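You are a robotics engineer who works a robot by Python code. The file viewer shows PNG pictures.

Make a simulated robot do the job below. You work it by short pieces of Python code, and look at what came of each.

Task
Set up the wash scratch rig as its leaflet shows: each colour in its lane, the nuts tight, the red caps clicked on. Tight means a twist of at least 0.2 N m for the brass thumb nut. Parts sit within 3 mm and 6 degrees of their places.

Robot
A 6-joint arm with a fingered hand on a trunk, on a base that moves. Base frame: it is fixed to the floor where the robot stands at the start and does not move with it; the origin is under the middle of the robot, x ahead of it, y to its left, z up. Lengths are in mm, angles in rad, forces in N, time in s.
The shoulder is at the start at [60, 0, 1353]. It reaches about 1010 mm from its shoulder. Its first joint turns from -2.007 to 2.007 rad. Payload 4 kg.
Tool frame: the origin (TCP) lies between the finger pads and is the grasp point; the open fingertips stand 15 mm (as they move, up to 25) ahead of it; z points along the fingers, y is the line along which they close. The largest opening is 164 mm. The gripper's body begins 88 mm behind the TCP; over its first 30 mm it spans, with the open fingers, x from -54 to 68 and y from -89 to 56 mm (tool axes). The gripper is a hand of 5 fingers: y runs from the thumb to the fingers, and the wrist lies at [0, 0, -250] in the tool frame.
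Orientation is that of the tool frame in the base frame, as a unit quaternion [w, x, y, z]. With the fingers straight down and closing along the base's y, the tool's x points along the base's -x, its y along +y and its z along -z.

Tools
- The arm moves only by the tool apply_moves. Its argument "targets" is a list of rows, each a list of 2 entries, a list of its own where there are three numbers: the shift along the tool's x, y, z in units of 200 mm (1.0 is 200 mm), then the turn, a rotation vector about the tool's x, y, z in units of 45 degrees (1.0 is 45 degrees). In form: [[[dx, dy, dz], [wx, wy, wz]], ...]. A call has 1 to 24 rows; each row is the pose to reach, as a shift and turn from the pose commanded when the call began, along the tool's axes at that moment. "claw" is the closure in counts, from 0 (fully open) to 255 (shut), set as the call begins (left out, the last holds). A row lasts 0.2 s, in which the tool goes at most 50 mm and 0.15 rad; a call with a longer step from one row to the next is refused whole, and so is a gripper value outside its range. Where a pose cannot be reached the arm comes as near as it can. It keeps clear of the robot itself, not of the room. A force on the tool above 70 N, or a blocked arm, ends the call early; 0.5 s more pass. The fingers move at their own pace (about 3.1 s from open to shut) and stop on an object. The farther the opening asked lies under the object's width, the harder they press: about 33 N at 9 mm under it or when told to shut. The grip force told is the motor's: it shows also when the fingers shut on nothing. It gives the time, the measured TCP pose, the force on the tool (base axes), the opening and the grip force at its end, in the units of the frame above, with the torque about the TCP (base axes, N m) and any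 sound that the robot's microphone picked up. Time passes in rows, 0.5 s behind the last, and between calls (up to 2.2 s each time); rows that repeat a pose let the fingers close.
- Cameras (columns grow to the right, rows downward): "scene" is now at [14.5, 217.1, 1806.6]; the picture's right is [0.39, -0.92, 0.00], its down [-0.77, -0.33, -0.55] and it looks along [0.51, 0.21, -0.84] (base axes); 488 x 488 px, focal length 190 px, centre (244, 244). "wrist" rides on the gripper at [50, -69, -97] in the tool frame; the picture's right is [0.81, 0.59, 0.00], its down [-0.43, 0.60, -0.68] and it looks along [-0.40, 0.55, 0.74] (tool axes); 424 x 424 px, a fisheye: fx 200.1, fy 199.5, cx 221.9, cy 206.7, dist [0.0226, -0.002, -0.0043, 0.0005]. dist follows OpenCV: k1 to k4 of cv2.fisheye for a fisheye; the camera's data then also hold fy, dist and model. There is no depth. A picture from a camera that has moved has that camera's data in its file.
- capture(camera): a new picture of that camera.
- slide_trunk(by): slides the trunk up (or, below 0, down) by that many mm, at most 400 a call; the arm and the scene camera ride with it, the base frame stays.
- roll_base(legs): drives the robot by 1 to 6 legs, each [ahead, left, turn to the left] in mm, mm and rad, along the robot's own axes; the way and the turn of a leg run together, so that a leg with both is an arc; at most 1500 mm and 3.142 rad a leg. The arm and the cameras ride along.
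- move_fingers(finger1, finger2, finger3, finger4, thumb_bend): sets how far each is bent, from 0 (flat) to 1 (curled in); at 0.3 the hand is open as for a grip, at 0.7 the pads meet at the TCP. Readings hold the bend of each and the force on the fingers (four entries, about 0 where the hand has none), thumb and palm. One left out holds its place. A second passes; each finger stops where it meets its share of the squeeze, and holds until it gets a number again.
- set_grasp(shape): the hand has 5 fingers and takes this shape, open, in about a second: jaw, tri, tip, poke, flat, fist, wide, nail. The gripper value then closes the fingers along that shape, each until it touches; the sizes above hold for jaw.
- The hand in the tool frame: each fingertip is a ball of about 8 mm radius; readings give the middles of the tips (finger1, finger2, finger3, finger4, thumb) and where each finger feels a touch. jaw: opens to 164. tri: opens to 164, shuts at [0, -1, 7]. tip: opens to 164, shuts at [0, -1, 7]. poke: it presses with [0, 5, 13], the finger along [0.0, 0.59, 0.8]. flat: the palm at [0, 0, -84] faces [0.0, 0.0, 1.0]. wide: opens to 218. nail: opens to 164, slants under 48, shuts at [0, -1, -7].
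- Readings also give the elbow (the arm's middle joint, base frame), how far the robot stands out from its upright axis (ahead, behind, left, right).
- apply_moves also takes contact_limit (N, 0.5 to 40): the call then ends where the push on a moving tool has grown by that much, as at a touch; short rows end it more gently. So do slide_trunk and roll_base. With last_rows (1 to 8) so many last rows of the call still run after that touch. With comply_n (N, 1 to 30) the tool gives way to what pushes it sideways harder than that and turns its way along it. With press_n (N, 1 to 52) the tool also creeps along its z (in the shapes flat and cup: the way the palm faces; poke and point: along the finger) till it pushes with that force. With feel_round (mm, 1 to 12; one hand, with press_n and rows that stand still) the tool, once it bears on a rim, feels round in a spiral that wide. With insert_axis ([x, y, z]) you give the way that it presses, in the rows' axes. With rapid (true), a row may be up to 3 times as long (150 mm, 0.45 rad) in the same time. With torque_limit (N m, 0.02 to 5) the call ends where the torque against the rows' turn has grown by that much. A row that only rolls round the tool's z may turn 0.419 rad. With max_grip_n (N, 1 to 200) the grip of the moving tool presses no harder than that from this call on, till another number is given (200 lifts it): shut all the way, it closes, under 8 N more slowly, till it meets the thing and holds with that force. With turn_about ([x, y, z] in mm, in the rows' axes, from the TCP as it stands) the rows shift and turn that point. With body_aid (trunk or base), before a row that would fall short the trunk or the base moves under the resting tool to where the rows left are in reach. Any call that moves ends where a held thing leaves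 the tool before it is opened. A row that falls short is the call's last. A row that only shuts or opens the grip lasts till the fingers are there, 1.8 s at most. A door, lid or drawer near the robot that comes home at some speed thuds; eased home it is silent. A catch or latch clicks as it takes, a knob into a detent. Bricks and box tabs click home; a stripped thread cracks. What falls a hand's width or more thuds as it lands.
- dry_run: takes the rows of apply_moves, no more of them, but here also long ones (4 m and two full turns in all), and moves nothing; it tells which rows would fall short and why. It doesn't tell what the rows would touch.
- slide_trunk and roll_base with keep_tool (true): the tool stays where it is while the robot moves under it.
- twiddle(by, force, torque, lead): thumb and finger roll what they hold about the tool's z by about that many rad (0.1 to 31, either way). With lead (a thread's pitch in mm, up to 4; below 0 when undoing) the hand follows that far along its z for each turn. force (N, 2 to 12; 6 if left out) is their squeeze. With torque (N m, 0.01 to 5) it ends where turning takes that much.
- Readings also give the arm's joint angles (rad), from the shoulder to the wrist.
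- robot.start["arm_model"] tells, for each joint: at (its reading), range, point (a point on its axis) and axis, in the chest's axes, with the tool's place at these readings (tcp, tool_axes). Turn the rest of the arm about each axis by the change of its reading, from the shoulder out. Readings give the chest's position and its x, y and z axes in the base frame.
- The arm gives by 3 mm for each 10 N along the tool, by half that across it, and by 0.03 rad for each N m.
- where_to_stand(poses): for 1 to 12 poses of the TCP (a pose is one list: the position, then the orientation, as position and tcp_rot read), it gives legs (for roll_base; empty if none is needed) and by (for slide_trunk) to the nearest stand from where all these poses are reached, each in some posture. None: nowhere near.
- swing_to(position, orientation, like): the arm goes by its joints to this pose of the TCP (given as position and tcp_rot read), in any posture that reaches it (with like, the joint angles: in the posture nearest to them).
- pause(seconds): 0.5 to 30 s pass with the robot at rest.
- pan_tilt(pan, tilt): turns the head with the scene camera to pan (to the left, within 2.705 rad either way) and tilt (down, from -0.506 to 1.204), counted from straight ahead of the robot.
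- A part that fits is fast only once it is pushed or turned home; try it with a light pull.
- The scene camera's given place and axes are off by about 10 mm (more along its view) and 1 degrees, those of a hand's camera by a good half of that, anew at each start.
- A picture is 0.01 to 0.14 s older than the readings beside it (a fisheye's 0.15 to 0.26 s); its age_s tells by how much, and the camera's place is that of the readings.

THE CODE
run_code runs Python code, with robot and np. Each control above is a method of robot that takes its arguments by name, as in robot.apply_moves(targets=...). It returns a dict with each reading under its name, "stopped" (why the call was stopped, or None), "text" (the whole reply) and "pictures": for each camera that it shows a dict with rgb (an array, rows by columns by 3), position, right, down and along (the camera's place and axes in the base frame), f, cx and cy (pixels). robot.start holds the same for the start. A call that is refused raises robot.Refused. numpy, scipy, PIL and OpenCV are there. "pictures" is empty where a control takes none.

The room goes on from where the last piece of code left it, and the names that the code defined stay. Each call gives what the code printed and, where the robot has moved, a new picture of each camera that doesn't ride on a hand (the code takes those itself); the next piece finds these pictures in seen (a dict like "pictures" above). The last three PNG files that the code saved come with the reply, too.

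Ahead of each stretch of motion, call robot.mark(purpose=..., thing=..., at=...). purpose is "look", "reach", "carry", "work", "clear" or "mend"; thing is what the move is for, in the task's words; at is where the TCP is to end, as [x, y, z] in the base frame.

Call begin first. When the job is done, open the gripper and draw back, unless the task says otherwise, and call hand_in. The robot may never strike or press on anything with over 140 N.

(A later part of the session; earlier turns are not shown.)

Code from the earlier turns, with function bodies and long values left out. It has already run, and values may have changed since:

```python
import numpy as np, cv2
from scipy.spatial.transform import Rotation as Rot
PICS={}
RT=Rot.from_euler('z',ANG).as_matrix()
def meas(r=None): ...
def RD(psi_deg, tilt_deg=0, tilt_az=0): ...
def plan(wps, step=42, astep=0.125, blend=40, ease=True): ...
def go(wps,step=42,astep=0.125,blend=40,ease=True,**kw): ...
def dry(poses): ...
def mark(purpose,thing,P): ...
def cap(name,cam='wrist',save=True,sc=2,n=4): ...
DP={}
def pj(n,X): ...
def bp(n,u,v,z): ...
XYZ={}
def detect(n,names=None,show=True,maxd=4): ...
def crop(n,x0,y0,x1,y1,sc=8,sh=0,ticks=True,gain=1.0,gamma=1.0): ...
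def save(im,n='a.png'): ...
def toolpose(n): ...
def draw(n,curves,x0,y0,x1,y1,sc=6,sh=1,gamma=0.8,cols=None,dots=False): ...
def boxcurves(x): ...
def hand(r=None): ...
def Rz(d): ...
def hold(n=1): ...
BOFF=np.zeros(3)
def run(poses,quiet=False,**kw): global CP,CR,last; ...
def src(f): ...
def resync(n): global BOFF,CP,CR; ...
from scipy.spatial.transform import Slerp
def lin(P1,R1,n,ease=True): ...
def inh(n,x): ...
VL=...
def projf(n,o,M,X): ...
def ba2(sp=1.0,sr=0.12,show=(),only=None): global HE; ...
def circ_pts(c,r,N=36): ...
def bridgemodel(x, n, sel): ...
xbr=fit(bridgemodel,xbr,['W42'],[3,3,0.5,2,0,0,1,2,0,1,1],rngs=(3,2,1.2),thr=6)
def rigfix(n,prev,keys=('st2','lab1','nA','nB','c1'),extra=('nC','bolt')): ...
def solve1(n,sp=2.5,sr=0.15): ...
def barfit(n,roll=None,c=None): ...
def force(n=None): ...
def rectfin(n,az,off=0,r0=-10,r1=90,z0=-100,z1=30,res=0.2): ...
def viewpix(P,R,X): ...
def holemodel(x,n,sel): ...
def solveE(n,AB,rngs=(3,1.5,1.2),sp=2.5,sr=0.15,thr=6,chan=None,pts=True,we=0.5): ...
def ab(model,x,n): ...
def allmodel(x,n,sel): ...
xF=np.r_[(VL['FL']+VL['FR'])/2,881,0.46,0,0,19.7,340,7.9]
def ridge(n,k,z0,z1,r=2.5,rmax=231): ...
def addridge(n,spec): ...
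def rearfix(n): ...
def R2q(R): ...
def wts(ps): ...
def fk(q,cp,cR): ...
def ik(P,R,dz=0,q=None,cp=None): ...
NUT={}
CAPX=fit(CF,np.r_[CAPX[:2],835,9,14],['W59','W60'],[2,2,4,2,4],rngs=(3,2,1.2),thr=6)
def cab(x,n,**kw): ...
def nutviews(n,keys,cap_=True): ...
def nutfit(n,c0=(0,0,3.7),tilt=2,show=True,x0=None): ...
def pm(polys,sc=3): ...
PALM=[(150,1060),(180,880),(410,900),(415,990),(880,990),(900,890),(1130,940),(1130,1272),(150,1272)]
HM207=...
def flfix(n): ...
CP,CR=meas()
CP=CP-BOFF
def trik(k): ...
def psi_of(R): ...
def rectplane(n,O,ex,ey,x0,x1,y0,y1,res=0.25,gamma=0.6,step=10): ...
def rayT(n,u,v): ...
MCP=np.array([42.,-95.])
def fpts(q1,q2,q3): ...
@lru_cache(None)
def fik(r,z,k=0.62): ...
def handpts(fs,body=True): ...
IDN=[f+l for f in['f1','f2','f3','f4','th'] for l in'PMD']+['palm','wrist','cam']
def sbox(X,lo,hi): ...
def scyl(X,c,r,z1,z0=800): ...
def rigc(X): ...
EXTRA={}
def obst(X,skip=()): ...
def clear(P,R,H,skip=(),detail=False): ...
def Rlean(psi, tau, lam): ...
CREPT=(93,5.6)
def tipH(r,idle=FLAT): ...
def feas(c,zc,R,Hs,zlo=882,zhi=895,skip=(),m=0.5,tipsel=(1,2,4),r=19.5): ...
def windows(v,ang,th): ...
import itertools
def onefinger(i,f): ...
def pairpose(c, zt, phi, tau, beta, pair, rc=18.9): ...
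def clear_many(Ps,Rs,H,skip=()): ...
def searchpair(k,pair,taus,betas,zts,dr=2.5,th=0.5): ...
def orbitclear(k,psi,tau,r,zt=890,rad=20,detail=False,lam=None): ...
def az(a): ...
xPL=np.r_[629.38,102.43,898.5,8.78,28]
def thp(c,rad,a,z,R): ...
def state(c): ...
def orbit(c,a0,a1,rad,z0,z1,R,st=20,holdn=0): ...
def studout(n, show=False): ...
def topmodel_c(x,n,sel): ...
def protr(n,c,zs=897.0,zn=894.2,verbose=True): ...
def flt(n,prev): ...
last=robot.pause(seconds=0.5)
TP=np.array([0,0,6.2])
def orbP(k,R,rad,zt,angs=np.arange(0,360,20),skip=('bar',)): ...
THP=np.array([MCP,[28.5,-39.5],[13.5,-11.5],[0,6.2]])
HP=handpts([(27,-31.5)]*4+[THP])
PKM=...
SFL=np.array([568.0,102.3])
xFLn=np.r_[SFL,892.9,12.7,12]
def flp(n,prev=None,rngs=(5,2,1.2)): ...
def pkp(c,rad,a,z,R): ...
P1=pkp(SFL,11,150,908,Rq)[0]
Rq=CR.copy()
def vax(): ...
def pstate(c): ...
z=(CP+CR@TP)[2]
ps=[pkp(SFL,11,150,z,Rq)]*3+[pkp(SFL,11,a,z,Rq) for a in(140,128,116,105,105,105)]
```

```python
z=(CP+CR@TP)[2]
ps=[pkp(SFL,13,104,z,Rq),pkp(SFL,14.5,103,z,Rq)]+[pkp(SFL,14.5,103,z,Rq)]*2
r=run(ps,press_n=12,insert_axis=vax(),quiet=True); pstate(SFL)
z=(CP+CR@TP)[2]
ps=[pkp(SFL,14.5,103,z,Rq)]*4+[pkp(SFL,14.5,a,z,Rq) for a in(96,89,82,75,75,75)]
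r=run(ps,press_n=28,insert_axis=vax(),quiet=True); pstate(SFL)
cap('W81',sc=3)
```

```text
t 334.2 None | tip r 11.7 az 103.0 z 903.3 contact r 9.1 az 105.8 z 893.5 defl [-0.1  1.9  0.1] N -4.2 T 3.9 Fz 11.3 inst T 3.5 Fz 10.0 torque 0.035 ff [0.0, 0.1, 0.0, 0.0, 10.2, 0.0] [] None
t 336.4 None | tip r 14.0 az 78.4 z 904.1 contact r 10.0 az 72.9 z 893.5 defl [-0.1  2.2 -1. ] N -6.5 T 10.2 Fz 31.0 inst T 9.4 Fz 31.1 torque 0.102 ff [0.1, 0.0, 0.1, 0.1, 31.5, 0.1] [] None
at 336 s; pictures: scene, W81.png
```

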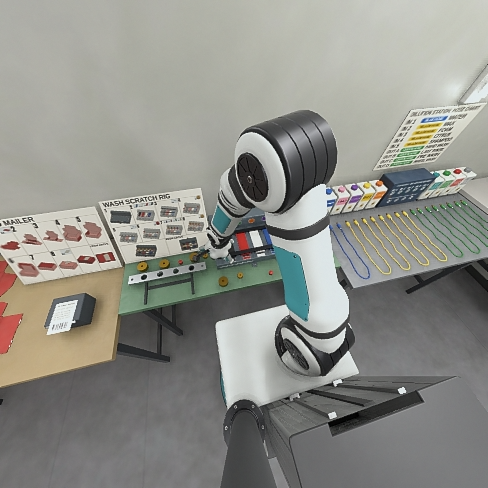

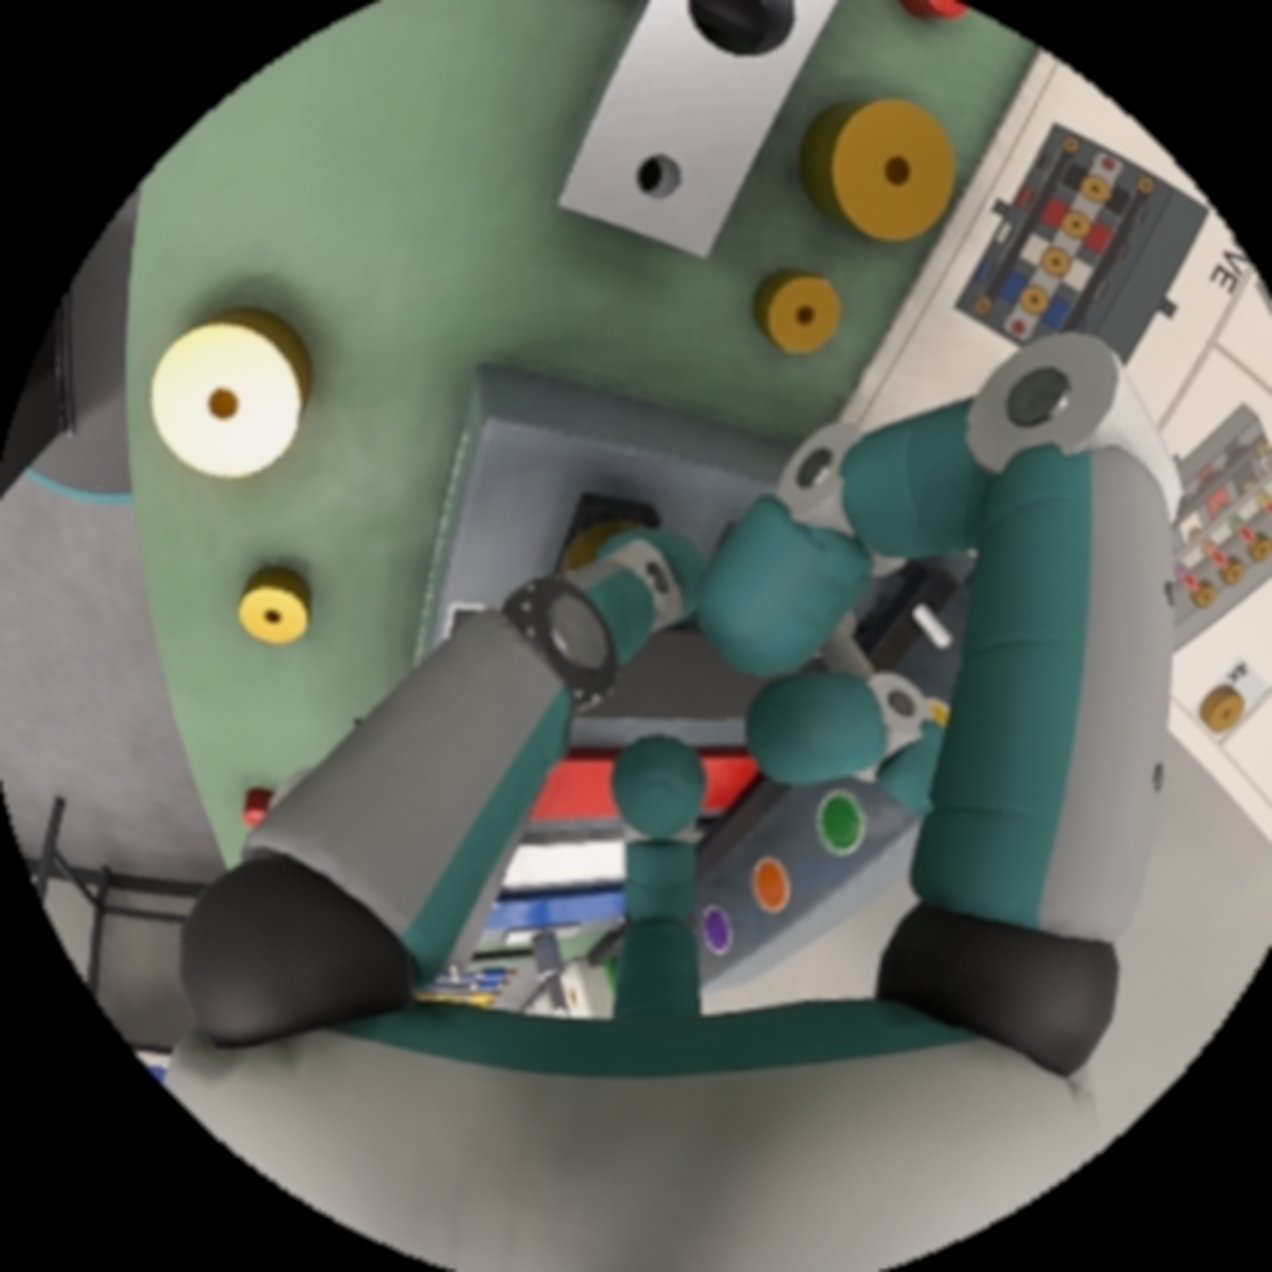

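```python
def flq(n,prev):
    DP[n]=DP[prev].copy(); PICS[n]['mask']=PKM
    detect(n,names=['st1','st2','st3','nD','w1'],maxd=5)
    solveE(n,[ab(bridgemodel,xbr,n),cab(NUT['nC'],n,top='full',bot=True)],rngs=(4,2,1.2))
    P,R=toolpose(n); T=P+R@np.array(last['fingertips'][4]); C=P+R@np.array(last['touch'][4]) if last.get('touch') and last['touch'][4] else T
    print('  vision: tip',T-np.r_[SFL,0],'contact',C-np.r_[SFL,0],'r %.1f'%np.linalg.norm(C[:2]-SFL))
    F=RT.T@np.array(last.get('mean force',last['ft_force'])); d=C[:2]-SFL; print('  torque',(d[0]*F[1]-d[1]*F[0])/1000,'F',F,'Tq',RT.T@np.array(last['wrist_torque']))
flq('W81','W80')
z=(CP+CR@TP)[2]
ps=[pkp(SFL,14.5,a,z,Rq) for a in(68,61,54,47,47,47)]
r=run(ps,press_n=30,insert_axis=vax(),quiet=True); pstate(SFL)
cap('W82',sc=3,save=False); flq('W82','W81')
```

```text
W81 TCP [567.02 114.91 907.27] rot [-0.24 -0.27 -0.24] off [-2.96 -0.75 -1.34] sd [0.15 0.15 0.16] edges 227 0.1 {'st1': 0.2, 'st2': 0.1, 'st3': 0.1, 'nD': 0.1, 'w1': 0.3}
  vision: tip [  2.33  11.92 902.75] contact [  2.5    7.78 892.18] r 8.2
  torque 0.0827059139534164 F [-11.67  -3.22  31.01] Tq [-0.18 -0.01 -0.08]
t 338.1 None | tip r 12.2 az 58.5 z 903.9 contact r 10.4 az 47.0 z 894.7 defl [-0.2 -1.   1. ] N -10.7 T 7.4 Fz 32.2 inst T 7.6 Fz 31.9 torque 0.076 ff [0.0, 0.0, 0.1, 0.1, 32.6, 0.0] [] None
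W82 TCP [572.76 111.39 909.68] rot [-0.15 -0.1  -0.16] off [-3.35 -0.87 -1.33] sd [0.15 0.15 0.16] edges 218 0.1 {'st1': 0.3, 'st2': 0.2, 'st3': 0.1, 'nD': 0.2, 'w1': 0.4}
  vision: tip [  5.91  10.15 902.58] contact [  6.65   7.33 893.37] r 9.9
  torque 0.07440450390712001 F [-12.66  -2.77  32.21] Tq [-0.12  0.17 -0.03]
at 338 s; pictures: scene
```

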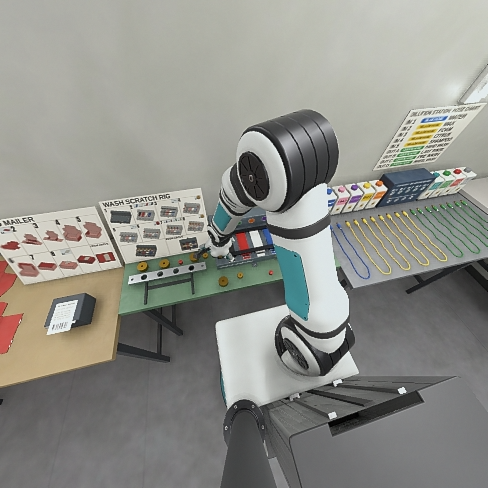

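```python
def wtorque(c,P=None):
    P=meas()[0]-BOFF if P is None else P
    F=RT.T@np.array(last['ft_force']); Tq=RT.T@np.array(last['wrist_torque']); d=P[:2]-c
    return Tq[2]+(d[0]*F[1]-d[1]*F[0])/1000
z=(CP+CR@TP)[2]
ps=[pkp(SFL,14.5,a,z,Rq) for a in(38,29,20,11,2,-7,-7,-7)]
r=run(ps,press_n=30,insert_axis=vax(),quiet=True); pstate(SFL)
cap('W83',sc=3,save=False); flq('W83','W82'); print('wrist torque about stud',wtorque(SFL,toolpose('W83')[0]))
```

```text
t 340.2 None | tip r 9.6 az 30.7 z 902.8 contact r 8.6 az 13.4 z 894.2 defl [-0.3 -4.   2.5] N -6.1 T 8.0 Fz 28.1 inst T 8.6 Fz 25.5 torque 0.069 ff [0.0, 0.0, 0.1, 0.0, 25.8, 0.0] [] None
W83 TCP [578.63 103.37 911.2 ] rot [ 0.25 -0.26 -0.07] off [-1.99  3.48 -0.7 ] sd [0.15 0.16 0.16] edges 199 0.08 {'st1': 0.7, 'st2': 0.1, 'st3': 0.2, 'nD': 0.2, 'w1': 0.4}
  vision: tip [  9.67   3.78 902.06] contact [  9.81   0.84 893.46] r 9.8
  torque 0.06878170132509408 F [-7.77  6.35 28.14] Tq [ 0.13  0.18 -0.06]
wrist torque about stud 0.021317765468116645
at 340 s; pictures: scene
```

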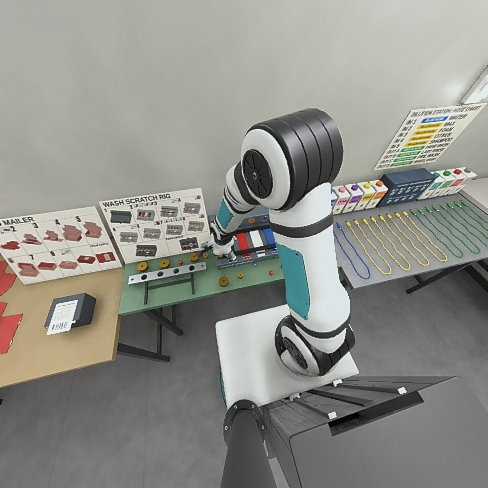

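```python
print(orbP('FL',Rq,12.5,902,skip=('bar','nutFL')))
z=(CP+CR@TP)[2]
ps=[pkp(SFL,13,0,z+2.5,Rq),pkp(SFL,12.5,0,z+5,Rq)]+[pkp(SFL,12.5,-a,z+5.5,Rq) for a in range(0,286,19)]+[pkp(SFL,12.5,-285,z+5.5,Rq)]*2
r=run(ps,press_n=8,insert_axis=vax(),quiet=True); pstate(SFL)
cap('W84',sc=3,save=False); flq('W84','W81'); print('wrist torque about stud',wtorque(SFL,toolpose('W84')[0]))
```

```text
[('post', (13.5, 'f2M')), ('panel', (24.5, 'thD')), ('deck', (28.7, 'thD'))]
t 344.8 None | tip r 13.3 az 85.3 z 904.1 contact r 10.3 az 91.7 z 893.6 defl [ 0.5 -1.9  1.6] N -5.6 T 4.9 Fz 13.4 inst T 4.9 Fz 10.0 torque 0.051 ff [0.0, 0.0, 0.0, 0.0, 11.4, 0.0] [] None
W84 TCP [568.06 111.98 910.52] rot [-0.23  0.06 -0.12] off [-1.4  -1.75 -1.29] sd [0.15 0.15 0.17] edges 226 0.1 {'st1': 0.3, 'st2': 0.2, 'st3': 0.1, 'nD': 0.2, 'w1': 0.5}
  vision: tip [  0.93  11.85 902.82] contact [ -0.43   8.84 892.34] r 8.9
  torque 0.044494538441971154 F [-4.75 -5.7  13.42] Tq [-0.11  0.03 -0.01]
wrist torque about stud 0.03562845836930627
at 345 s; pictures: scene
```

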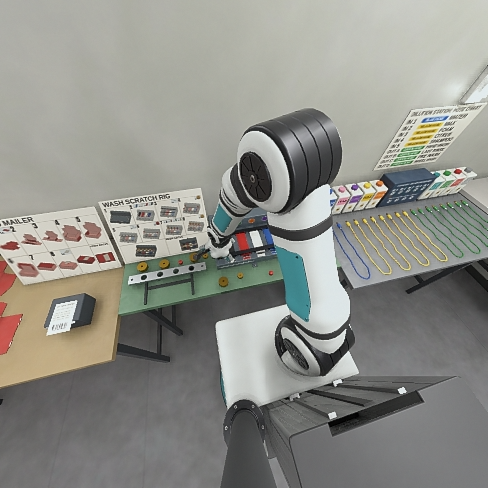

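```python
z=(CP+CR@TP)[2]
ps=[pkp(SFL,12.5,a,z,Rq) for a in np.arange(75-20,-286,-20)]+[pkp(SFL,12.5,-285,z,Rq)]*2
r=run(ps,press_n=10,insert_axis=vax(),quiet=True); pstate(SFL)
cap('W85',sc=3,save=False); flq('W85','W84'); print('wrist torque about stud',wtorque(SFL,toolpose('W85')[0]))
save(np.hstack([crop(n,170,150,250,220,sc=8,gamma=.6) for n in('W84','W85')]),'a.png')
```

```text
t 349.4 None | tip r 9.8 az -143.9 z 904.2 contact r 5.1 az -139.5 z 895.9 defl [-0.3  2.5 -2.9] N 41.3 T 14.8 Fz 17.8 inst T 18.3 Fz 17.7 torque 0.076 ff [0.1, 0.1, 0.0, 0.0, 60.3, 0.1] [] None
W85 TCP [558.88  96.86 905.23] rot [-1.25  1.2  -0.91] off [-10.58 -16.87  -1.68] sd [0.16 0.17 0.13] edges 198 0.13 {'st2': 0.3, 'st3': 0.2, 'nD': 0.1, 'w1': 0.3}
  vision: tip [ -6.29  -6.73 902.47] contact [ -2.31  -4.3  894.21] r 4.9
  torque -0.0057078613715925005 F [-21.78 -38.12  17.81] Tq [-0.52  0.09 -0.22]
wrist torque about stud 0.04749725831670623
at 349 s; pictures: scene, a.png
```

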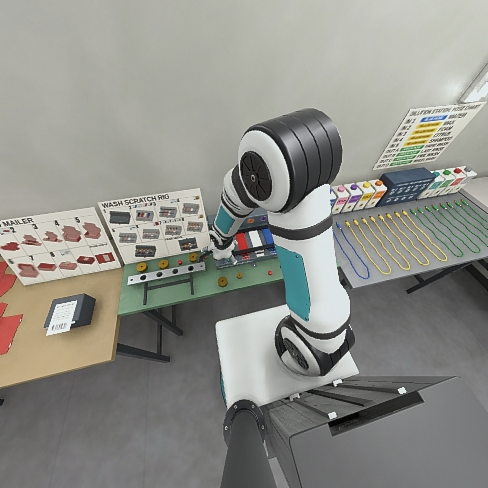

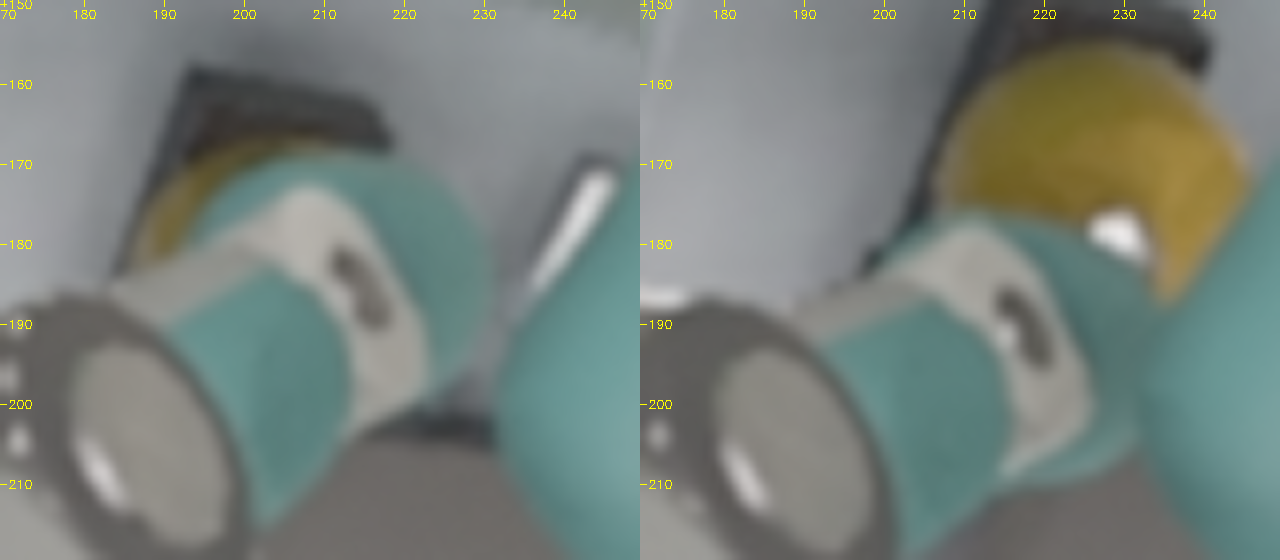

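```python
mark('mend','brass thumb nut',np.r_[SFL,935])
Pa=toolpose('W85')[0]; R0=CR.copy()
ps=[(CP+(Pa-CP)*0.6,R0),(Pa+[-1,-1.5,2],R0),(Pa+[-1.5,-2,10],R0)]
sl=Slerp([0,1],Rot.from_matrix([R0,RD(-58)]))
for s in np.linspace(0,1,6)[1:]: ps.append((Pa+[-1.5,-2,10]+(np.r_[SFL,945]-Pa-[-1.5,-2,10])*s,sl(s).as_matrix()))
r=run(ps)
last=robot.set_grasp(shape='tip')
mark('reach','brass thumb nut',np.r_[SFL,897])
ps=[(np.r_[SFL,z],RD(-58)) for z in np.r_[np.linspace(945,935,9)[1:],np.linspace(935,914,6)[1:]]]
r=run(ps,claw=205,max_grip_n=25); hand()
cap('W86',sc=3)
```

```text
t 351.6  pos [567.64 102.63 939.6 ] err [-0.36  0.33 -5.4 ] rerr [ 0.34  0.   -0.39] F [ 0.23 -0.6  -0.8 ] Tq [ 0.    0.   -0.02] w 0.1 gf 0.1
t 355.6  pos [567.82 101.95 908.1 ] err [-0.18 -0.35 -5.9 ] rerr [ 0.35 -0.11 -0.23] F [0.58 0.   0.1 ] Tq [ 0.    0.   -0.01] w 31.4 gf 0.0
tips [[108.7, -35.6, -7.7], [10.3, 14.1, 3.8], [-9.6, 13.5, 4.4], [-110.6, -35.8, -8.3], [0.6, -18.7, 2.9]] bend [0.09, 0.67, 0.67, 0.0, 0.63] ff [0.1, 0.1, 0.0, 0.0, 0.0, 0.1]
at 356 s; pictures: scene, W86.png
```

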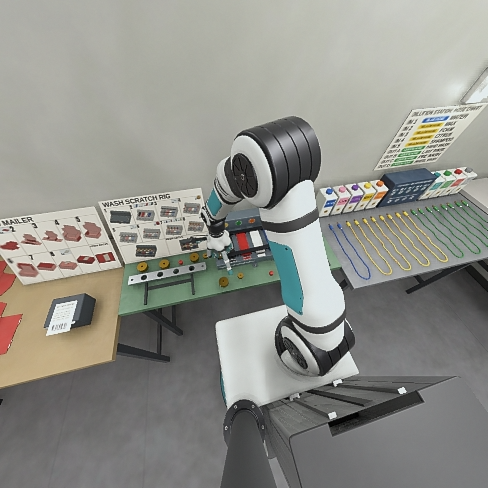

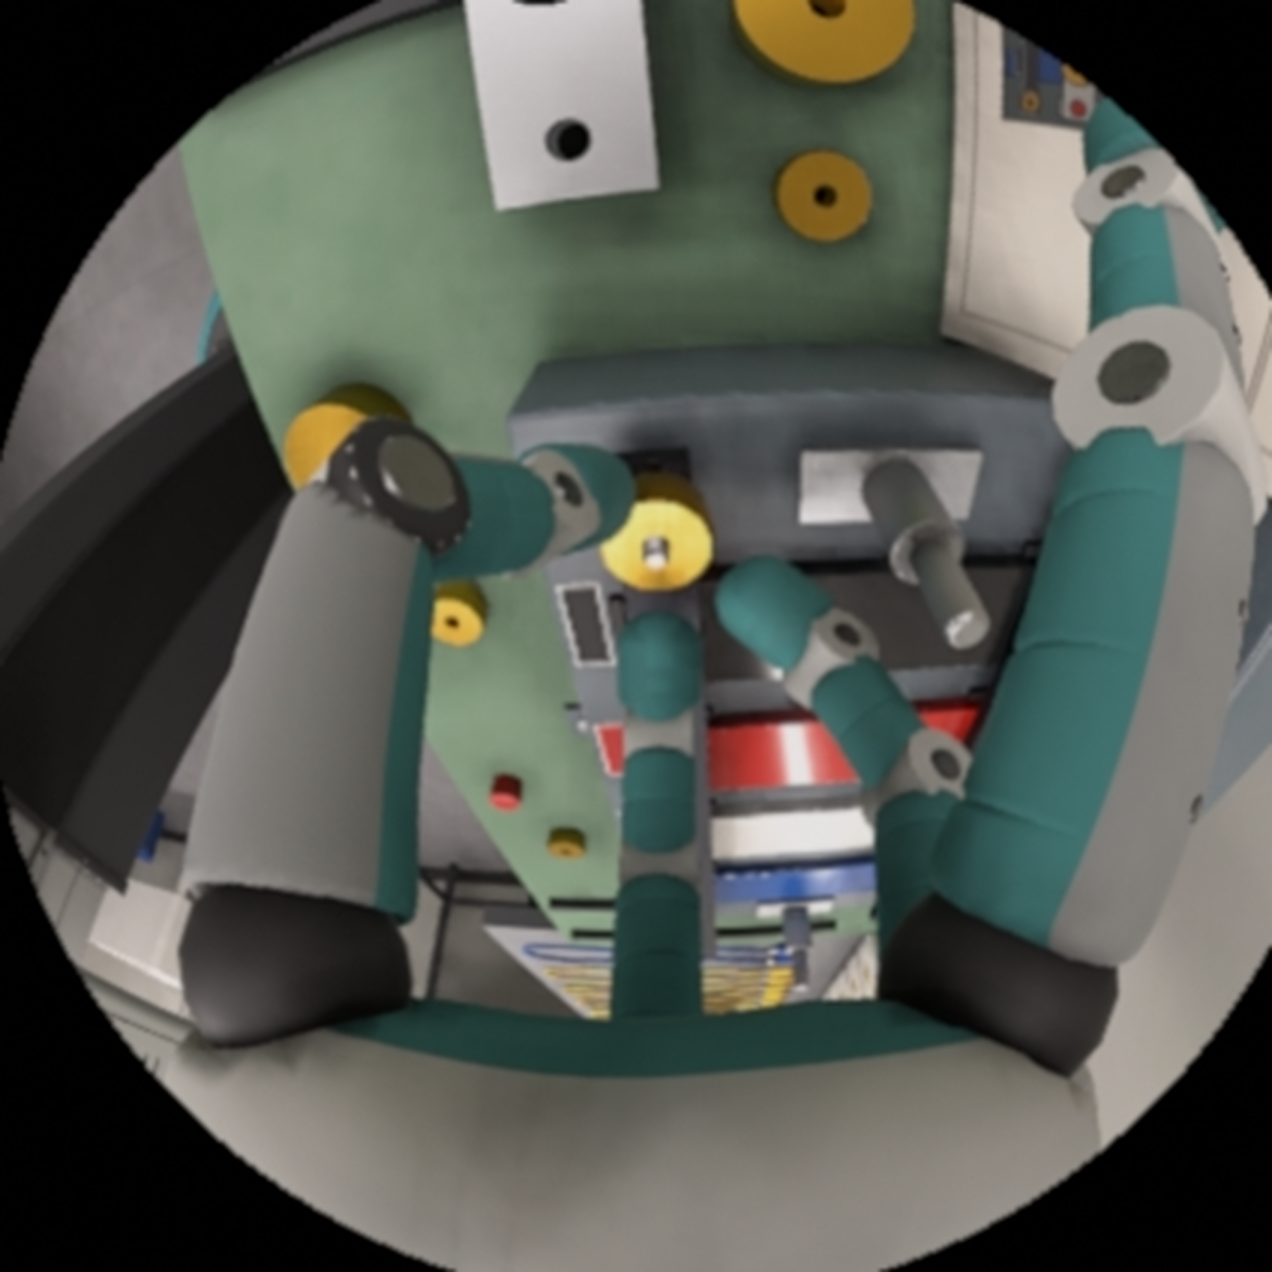

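```python
DP['W86']=DP['W69'].copy(); PICS['W86']['mask']=HM207
print(detect('W86',names=['nD','nA','lab1'],maxd=5))
solveE('W86',[ab(bridgemodel,xbr,'W86'),cab(NUT['nC'],'W86',top='full',bot=True),cab(xPL,'W86',top='full')],rngs=(4,2,1.2))
s,x=protr('W86',SFL,zn=892.5)
c=pj('W86',np.array([s[:3]]))[0].astype(int)
save(draw('W86',[circ_pts(s[:3],s[3])[0],circ_pts(x[:3],x[3])[0]]+boxcurves(xF),c[0]-40,c[1]-45,c[0]+40,c[1]+30,sc=10,dots=True,gamma=.6),'a.png')
for n in('W67','W68','W71'): protr(n,SFL,zn=895)
```

```text
['nD']
W86 TCP [568.02 101.57 907.91] rot [ 0.38 -0.21  0.15] off [ 0.02 -0.73 -6.09] sd [0.15 0.18 0.16] edges 179 0.21 {'nD': 1.2}
W86 stud [567.18 102.56 897.     2.03] nut top [567.18 102.56 891.88  12.67] protrusion 5.12
W67 stud [567.77 103.07 897.     1.89] nut top [567.77 103.06 895.63  12.73] protrusion 1.37
W68 stud [567.78 102.25 897.     1.93] nut top [567.78 102.25 894.51  12.67] protrusion 2.49
W71 stud [567.89 103.09 897.     2.24] nut top [567.9  103.09 895.34  12.63] protrusion 1.66
at 356 s; pictures: a.png
```

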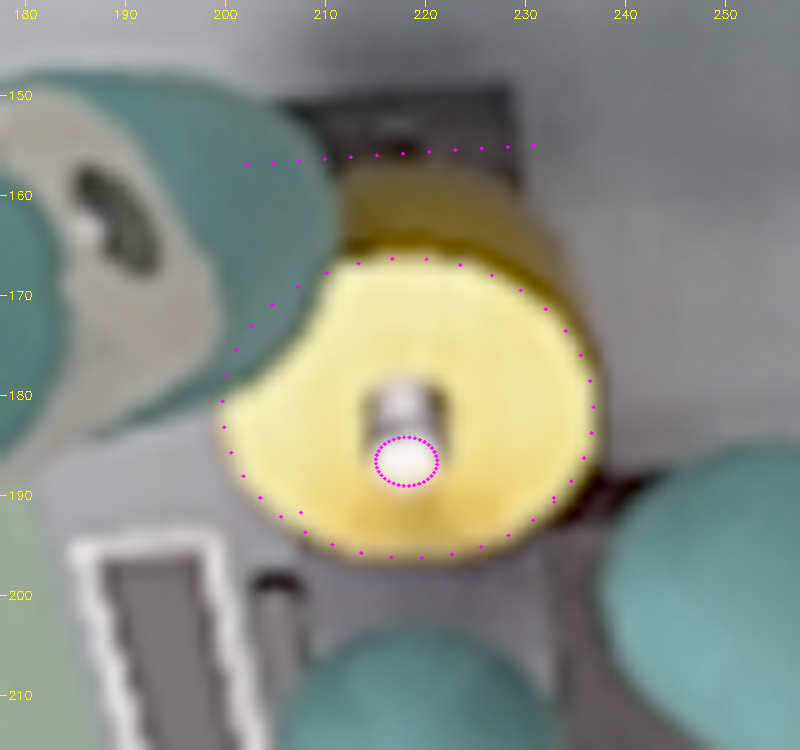

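```python
resync('W86'); SFL=np.array([567.6,102.5])
mark('work','brass thumb nut',np.r_[SFL,896])
r=run([(np.r_[SFL,z],RD(-58)) for z in(903,899,896.5,895.6)])
r=run(hold(2),claw=255,max_grip_n=25); hand()
def tz(): return (RT.T@np.array(last['wrist_torque']))[2]
def turn(psi1,st,**kw):
    p0=psi_of(CR); n=int(np.ceil(abs(psi1-p0)/st)); R0=CR.copy(); P0=CP.copy()
    return run([(P0,Rz((psi1-p0)*i/n)@R0) for i in range(1,n+1)],**kw)
r=turn(-110,2.5,torque_limit=0.2); print('psi',psi_of(meas()[1]),'tz',tz()); hand()
```

```text
resync [568.02 101.57 907.91] BOFF [-0.2   0.38  0.19]
t 356.8  pos [568.29 103.53 896.5 ] err [0.69 1.03 0.9 ] rerr [-0.35  0.11 -0.14] F [-0.24  0.38 -0.5 ] Tq [ 0.02 -0.    0.  ] w 31.6 gf 0.0
   ['touch: [-, -, [-10.7, 20.0, 16.0], -, -]']
t 358.2  pos [568.2  104.75 895.1 ] err [ 0.6   2.25 -0.5 ] rerr [-0.35  0.11 -0.14] F [1.06 0.42 0.1 ] Tq [-0.02 -0.03 -0.06] w 23.0 gf 24.9
   ['mean force: [0.15, 0.39, 0.66]', 'touch: [-, [7.8, 11.5, 5.9], [-8.4, 12.0, 7.0], -, [0.0, -13.3, 6.0]]']
tips [[101.1, -33.4, -1.3], [11.2, 14.1, 5.3], [-11.7, 15.4, 6.4], [-101.8, -33.0, 0.4], [-0.4, -16.8, 5.9]] bend [0.17, 0.66, 0.65, 0.16, 0.65] ff [0.1, 12.7, 15.2, 0.0, 22.5, 0.0]
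t 363.9 STOP pos [568.78 102.78 894.7 ] err [-0.2   0.38  0.19] rerr [-0.67  0.19  0.48] F [ 1.68 -2.27  0.  ] Tq [ 0.03 -0.01  0.25] w 22.9 gf 24.9
   ['touch: [-, [8.2, 10.2, 5.4], [-6.9, 12.4, 6.5], -, [-0.5, -11.4, 6.5]]', 'stopped in row 21: the torque grew by the amount asked; the commanded pose is now the measured one']
psi -109.51748138606571 tz 0.25
tips [[88.7, -28.5, 4.3], [11.2, 14.1, 5.3], [-9.6, 17.4, 6.3], [-100.0, -33.4, -0.3], [-0.4, -16.8, 5.9]] bend [0.27, 0.65, 0.65, 0.17, 0.65] ff [0.0, 15.0, 16.8, 0.0, 22.7, 0.0]
at 364 s; pictures: scene
```

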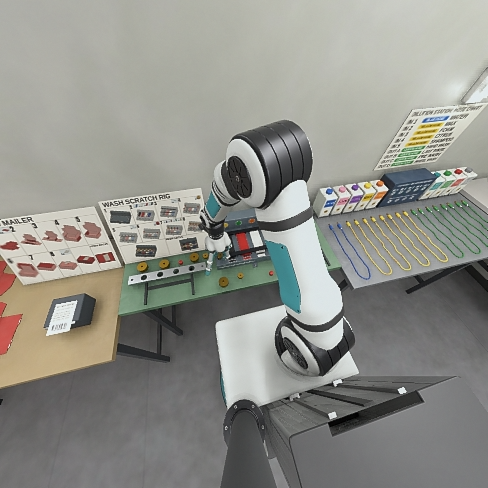

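```python
r=turn(psi_of(CR)-6,2,torque_limit=0.1); print('psi',psi_of(meas()[1]),'tz',tz()); hand()
cap('W87',sc=3)
```

```text
t 364.8  pos [568.28 102.72 894.6 ] err [-0.7   0.33  0.09] rerr [-0.71  0.38  0.85] F [-1.69 -1.67  0.1 ] Tq [ 0.04 -0.    0.31] w 22.9 gf 24.7
   ['touch: [-, [5.3, 12.4, 5.6], [-6.7, 12.1, 6.5], -, [-0.1, -12.2, 6.0]]']
psi -115.1513033489553 tz 0.31
tips [[88.7, -28.5, 4.3], [8.5, 15.4, 5.6], [-9.6, 17.1, 6.0], [-100.0, -33.4, -0.3], [-0.4, -16.8, 5.9]] bend [0.27, 0.66, 0.65, 0.17, 0.65] ff [0.0, 13.9, 16.4, 0.0, 25.1, 0.1]
at 365 s; pictures: scene, W87.png
```

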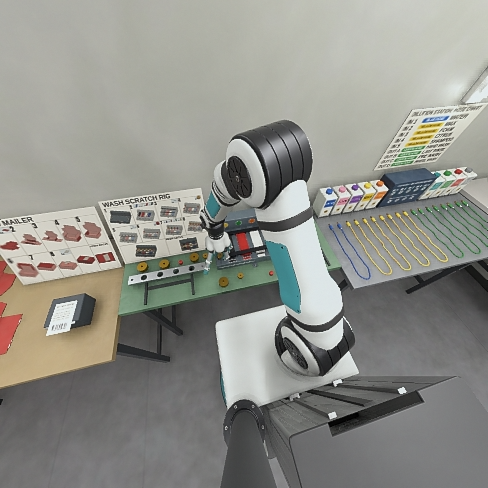

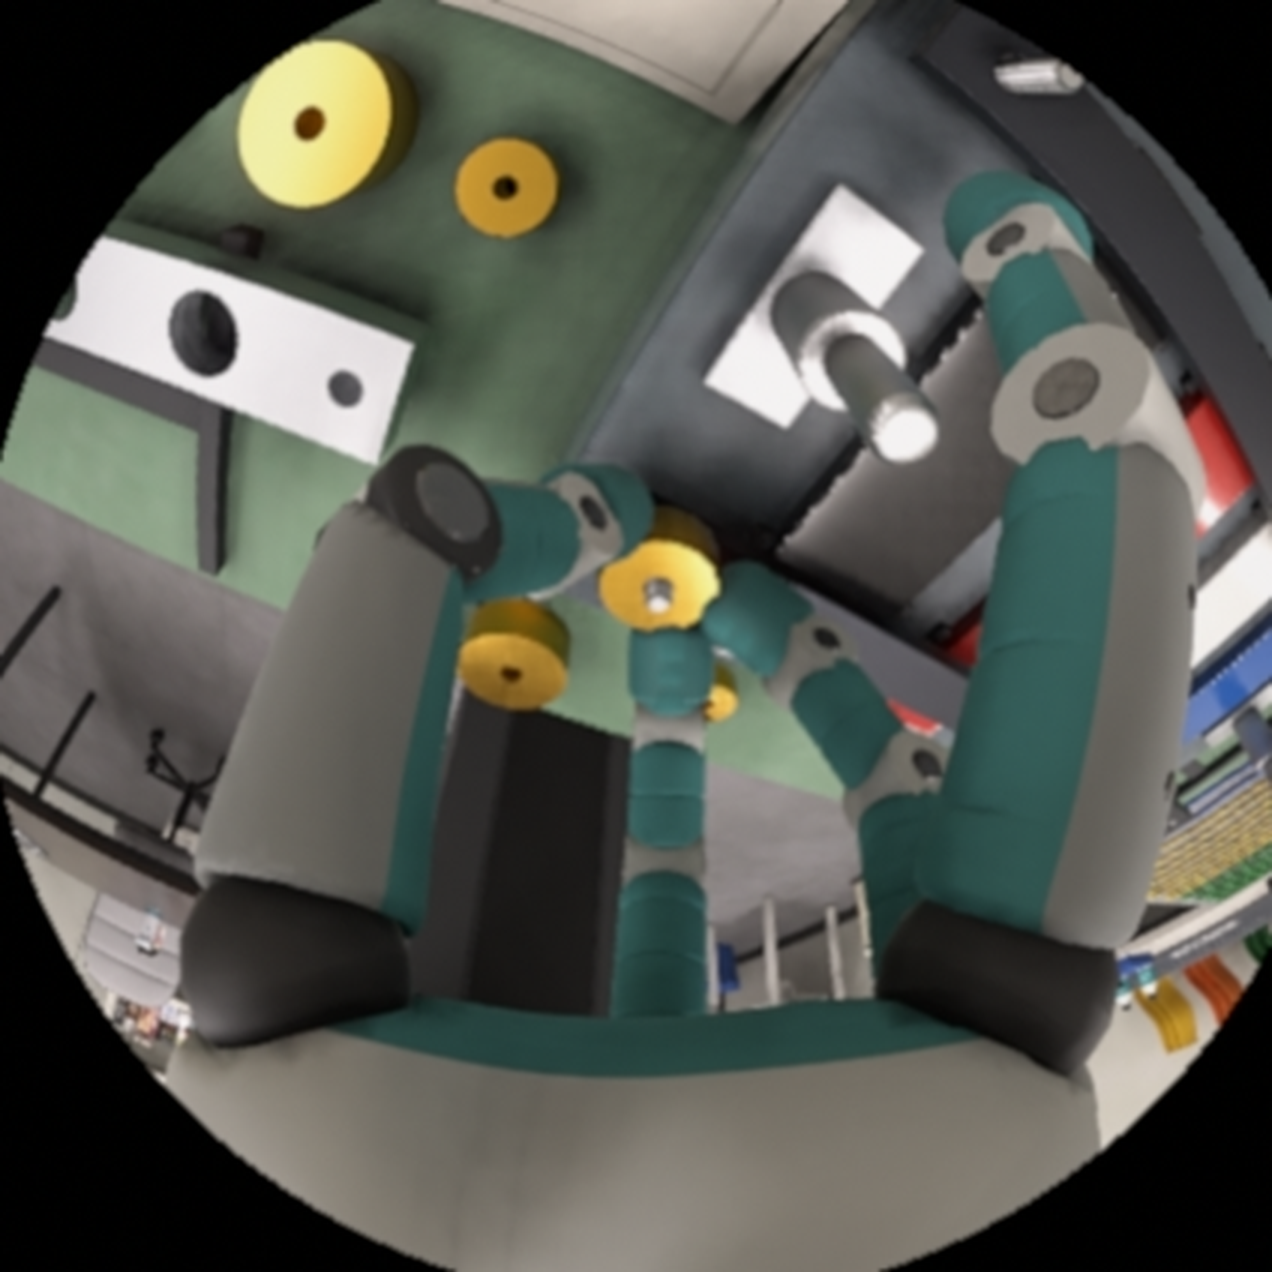

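```python
for n,pts in (('W45',[(115,548),(92,627)]),('W59',[(555,818),(478,840)])):
    for p in pts: print(n,bp(n,p[0]/3,p[1]/3,828))
DP['W87']=DP['W68'].copy()
EXTRA['nutFL']=lambda X:np.minimum(scyl(X,SFL,12.8,892),scyl(X,SFL,2.5,897)); EXTRA.pop('nutFR',None)
EXTRA['c1']=lambda X:scyl(X,CAPX[:2],9.3,832.5); EXTRA['nC']=lambda X:scyl(X,NUT['nC'][:2],12.8,831.2)
EXTRA['w4']=lambda X:scyl(X,XYZ['w4'][:2],22.5,839); EXTRA['w1']=lambda X:scyl(X,XYZ['w1'][:2],22.5,839); EXTRA['nD']=lambda X:scyl(X,XYZ['nD'][:2],12.8,831.8)
EXTRA['bridge']=lambda X:sbox(X,[531,177,800],[573,519,845.6])
EXTRA['rack']=lambda X:sbox(X,[430,-400,800],[720,-300,829])
EXTRA['tab']=lambda X:sbox(X,[503,-69,800],[535,-38,828])
for k in('FR','RL','RR'): EXTRA['stud'+k]=(lambda X,c=VL[k].copy():scyl(X,c,2.5,897))
for psi in(-30,-15,0,15,30):
    for tau in(0,5):
        R=Rlean(psi,tau,180); P=np.r_[NUT['nA'][:2],828.5+tau*0.33]-R@np.array([0,0,6.2])
        print(psi,tau,clear(P,R,tipH(23),skip=('table',),detail=8),clear(P,R,tipH(19,CREPT),skip=('table',),detail=8))
```

```text
W45 [ 441.38 -302.4   828.  ]
W45 [ 444.7  -394.51  828.  ]
W59 [ 693.09 -304.13  828.  ]
W59 [ 689.82 -387.58  828.  ]
-30 0 {'deck': (-7.2, 'f2M')} {'deck': (-4.8, 'f2M')}
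-30 5 {'deck': (-2.0, 'f2M')} {'deck': (0.7, 'f2M')}
-15 0 {'deck': (-4.5, 'f2M')} {'deck': (-2.4, 'f2M')}
-15 5 {'deck': (0.8, 'f2M')} {'deck': (3.1, 'f2M')}
0 0 {'deck': (1.1, 'f2M')} {'deck': (3.3, 'f2P'), 'c1': (0.8, 'f1D')}
0 5 {'deck': (6.2, 'f2M'), 'rack': (6.7, 'f4D')} {'c1': (0.7, 'f1D')}
15 0 {'deck': (-4.3, 'f3M')} {'deck': (-2.1, 'f3M')}
15 5 {'deck': (1.0, 'f3M')} {'deck': (3.3, 'f3M')}
30 0 {'deck': (-7.1, 'f3M')} {'deck': (-4.8, 'f3M')}
30 5 {'deck': (-1.9, 'f3M')} {'deck': (0.8, 'f3M')}
at 365 s; pictures: none, as the robot has not moved
```

```python
import inspect
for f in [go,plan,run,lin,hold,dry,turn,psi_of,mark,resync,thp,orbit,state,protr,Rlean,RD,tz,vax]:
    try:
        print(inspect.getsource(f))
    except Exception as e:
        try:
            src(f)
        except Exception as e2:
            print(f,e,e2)
print(CP,psi_of(CR),BOFF)
```

```text
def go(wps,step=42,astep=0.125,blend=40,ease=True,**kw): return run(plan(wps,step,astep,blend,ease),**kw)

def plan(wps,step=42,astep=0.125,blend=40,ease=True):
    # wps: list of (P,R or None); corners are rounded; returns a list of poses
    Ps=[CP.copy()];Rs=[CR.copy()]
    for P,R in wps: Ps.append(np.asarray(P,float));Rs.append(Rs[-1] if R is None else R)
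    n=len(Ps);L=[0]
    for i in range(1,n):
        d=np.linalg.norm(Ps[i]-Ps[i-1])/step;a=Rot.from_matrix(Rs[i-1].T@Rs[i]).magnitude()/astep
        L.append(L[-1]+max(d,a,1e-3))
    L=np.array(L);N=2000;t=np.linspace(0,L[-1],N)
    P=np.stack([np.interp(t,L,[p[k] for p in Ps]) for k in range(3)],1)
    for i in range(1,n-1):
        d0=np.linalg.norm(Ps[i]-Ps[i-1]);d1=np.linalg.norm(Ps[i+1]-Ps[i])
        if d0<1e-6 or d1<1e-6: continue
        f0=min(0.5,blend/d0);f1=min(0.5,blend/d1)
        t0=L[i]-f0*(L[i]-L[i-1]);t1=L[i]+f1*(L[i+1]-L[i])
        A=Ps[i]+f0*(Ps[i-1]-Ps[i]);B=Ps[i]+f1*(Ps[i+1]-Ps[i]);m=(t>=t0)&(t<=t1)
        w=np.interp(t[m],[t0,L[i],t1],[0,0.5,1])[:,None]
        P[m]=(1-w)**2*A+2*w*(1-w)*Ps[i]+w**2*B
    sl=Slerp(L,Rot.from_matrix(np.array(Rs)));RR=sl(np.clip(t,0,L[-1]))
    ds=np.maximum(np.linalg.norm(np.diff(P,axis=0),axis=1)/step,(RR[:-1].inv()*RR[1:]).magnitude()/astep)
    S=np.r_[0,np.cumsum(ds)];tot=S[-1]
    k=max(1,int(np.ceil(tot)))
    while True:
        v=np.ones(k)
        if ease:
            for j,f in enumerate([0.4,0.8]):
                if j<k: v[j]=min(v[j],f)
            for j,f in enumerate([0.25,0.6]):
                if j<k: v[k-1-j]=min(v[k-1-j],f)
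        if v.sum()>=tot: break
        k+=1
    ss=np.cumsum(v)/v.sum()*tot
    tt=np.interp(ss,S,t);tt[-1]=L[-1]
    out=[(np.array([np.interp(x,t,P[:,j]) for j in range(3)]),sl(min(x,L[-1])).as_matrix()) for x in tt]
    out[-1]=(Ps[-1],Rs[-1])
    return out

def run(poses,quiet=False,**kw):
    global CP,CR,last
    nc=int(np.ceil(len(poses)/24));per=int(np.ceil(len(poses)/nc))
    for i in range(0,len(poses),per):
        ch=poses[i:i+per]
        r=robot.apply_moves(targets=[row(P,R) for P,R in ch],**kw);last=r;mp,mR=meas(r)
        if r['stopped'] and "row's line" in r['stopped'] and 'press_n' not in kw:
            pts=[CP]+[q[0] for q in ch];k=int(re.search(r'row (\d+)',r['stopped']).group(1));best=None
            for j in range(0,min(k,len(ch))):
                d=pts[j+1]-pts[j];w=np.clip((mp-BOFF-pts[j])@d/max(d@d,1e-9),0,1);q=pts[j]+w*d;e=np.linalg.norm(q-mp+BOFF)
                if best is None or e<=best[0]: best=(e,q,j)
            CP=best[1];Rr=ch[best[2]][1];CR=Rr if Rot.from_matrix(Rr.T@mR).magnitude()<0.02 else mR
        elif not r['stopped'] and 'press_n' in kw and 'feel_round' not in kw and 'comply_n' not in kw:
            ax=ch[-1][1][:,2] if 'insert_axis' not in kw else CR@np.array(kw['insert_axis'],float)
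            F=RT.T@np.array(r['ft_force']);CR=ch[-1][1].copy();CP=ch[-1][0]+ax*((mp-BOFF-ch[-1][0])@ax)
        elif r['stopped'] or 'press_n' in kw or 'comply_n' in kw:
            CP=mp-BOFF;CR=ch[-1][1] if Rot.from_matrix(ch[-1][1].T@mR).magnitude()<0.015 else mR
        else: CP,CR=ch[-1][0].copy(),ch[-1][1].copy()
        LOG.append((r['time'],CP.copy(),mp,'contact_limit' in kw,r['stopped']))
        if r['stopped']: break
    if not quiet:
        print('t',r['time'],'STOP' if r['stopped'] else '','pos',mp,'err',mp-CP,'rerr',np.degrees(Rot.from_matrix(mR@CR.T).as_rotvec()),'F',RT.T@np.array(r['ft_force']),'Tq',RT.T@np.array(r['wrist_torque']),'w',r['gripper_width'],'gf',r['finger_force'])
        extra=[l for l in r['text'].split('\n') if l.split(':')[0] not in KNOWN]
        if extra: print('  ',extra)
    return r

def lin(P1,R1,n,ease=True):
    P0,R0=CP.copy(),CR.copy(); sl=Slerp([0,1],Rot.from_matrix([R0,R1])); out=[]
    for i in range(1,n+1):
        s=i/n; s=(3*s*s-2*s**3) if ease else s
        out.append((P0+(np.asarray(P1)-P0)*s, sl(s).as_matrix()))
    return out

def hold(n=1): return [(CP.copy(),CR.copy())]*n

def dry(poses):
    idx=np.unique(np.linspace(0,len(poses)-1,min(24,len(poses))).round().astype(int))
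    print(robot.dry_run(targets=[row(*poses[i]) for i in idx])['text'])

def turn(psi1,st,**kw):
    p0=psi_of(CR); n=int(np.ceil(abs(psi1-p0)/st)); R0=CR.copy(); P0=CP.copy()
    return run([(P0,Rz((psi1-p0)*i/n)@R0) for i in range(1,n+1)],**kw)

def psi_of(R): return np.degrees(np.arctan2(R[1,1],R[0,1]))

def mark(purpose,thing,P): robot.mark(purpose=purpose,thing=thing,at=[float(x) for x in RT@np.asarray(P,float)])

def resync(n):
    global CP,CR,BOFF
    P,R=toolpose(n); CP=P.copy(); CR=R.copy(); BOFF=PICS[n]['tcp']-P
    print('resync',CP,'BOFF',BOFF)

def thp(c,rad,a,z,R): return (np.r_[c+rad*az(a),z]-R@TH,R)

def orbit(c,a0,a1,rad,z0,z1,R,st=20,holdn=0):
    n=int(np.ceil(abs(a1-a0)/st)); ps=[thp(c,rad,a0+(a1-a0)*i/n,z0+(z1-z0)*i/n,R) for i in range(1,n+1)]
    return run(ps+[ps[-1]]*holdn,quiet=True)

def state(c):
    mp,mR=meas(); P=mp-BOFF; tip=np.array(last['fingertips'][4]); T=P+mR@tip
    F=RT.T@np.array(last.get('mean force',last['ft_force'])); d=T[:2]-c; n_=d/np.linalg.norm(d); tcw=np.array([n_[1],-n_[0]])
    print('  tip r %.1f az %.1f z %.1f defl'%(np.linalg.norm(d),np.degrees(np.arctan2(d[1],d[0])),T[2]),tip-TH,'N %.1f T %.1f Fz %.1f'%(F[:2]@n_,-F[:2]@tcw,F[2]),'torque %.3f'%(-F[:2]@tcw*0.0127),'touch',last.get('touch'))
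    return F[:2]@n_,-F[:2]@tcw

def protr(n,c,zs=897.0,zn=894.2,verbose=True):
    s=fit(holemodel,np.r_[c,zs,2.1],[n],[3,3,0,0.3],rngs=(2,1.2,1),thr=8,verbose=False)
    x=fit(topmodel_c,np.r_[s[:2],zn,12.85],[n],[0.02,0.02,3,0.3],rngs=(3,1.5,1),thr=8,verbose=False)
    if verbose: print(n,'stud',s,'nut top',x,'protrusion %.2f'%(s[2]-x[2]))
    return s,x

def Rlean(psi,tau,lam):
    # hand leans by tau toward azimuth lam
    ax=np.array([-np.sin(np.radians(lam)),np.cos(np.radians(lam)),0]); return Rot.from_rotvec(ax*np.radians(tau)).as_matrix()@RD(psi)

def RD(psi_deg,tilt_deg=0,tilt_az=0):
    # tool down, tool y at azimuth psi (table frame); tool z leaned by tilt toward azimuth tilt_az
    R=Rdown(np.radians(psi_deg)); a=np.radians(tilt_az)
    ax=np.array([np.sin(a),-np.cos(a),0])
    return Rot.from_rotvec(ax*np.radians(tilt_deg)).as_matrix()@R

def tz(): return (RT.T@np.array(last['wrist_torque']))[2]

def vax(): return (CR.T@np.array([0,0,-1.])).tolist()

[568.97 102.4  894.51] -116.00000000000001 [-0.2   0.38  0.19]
at 365 s; pictures: none, as the robot has not moved
```

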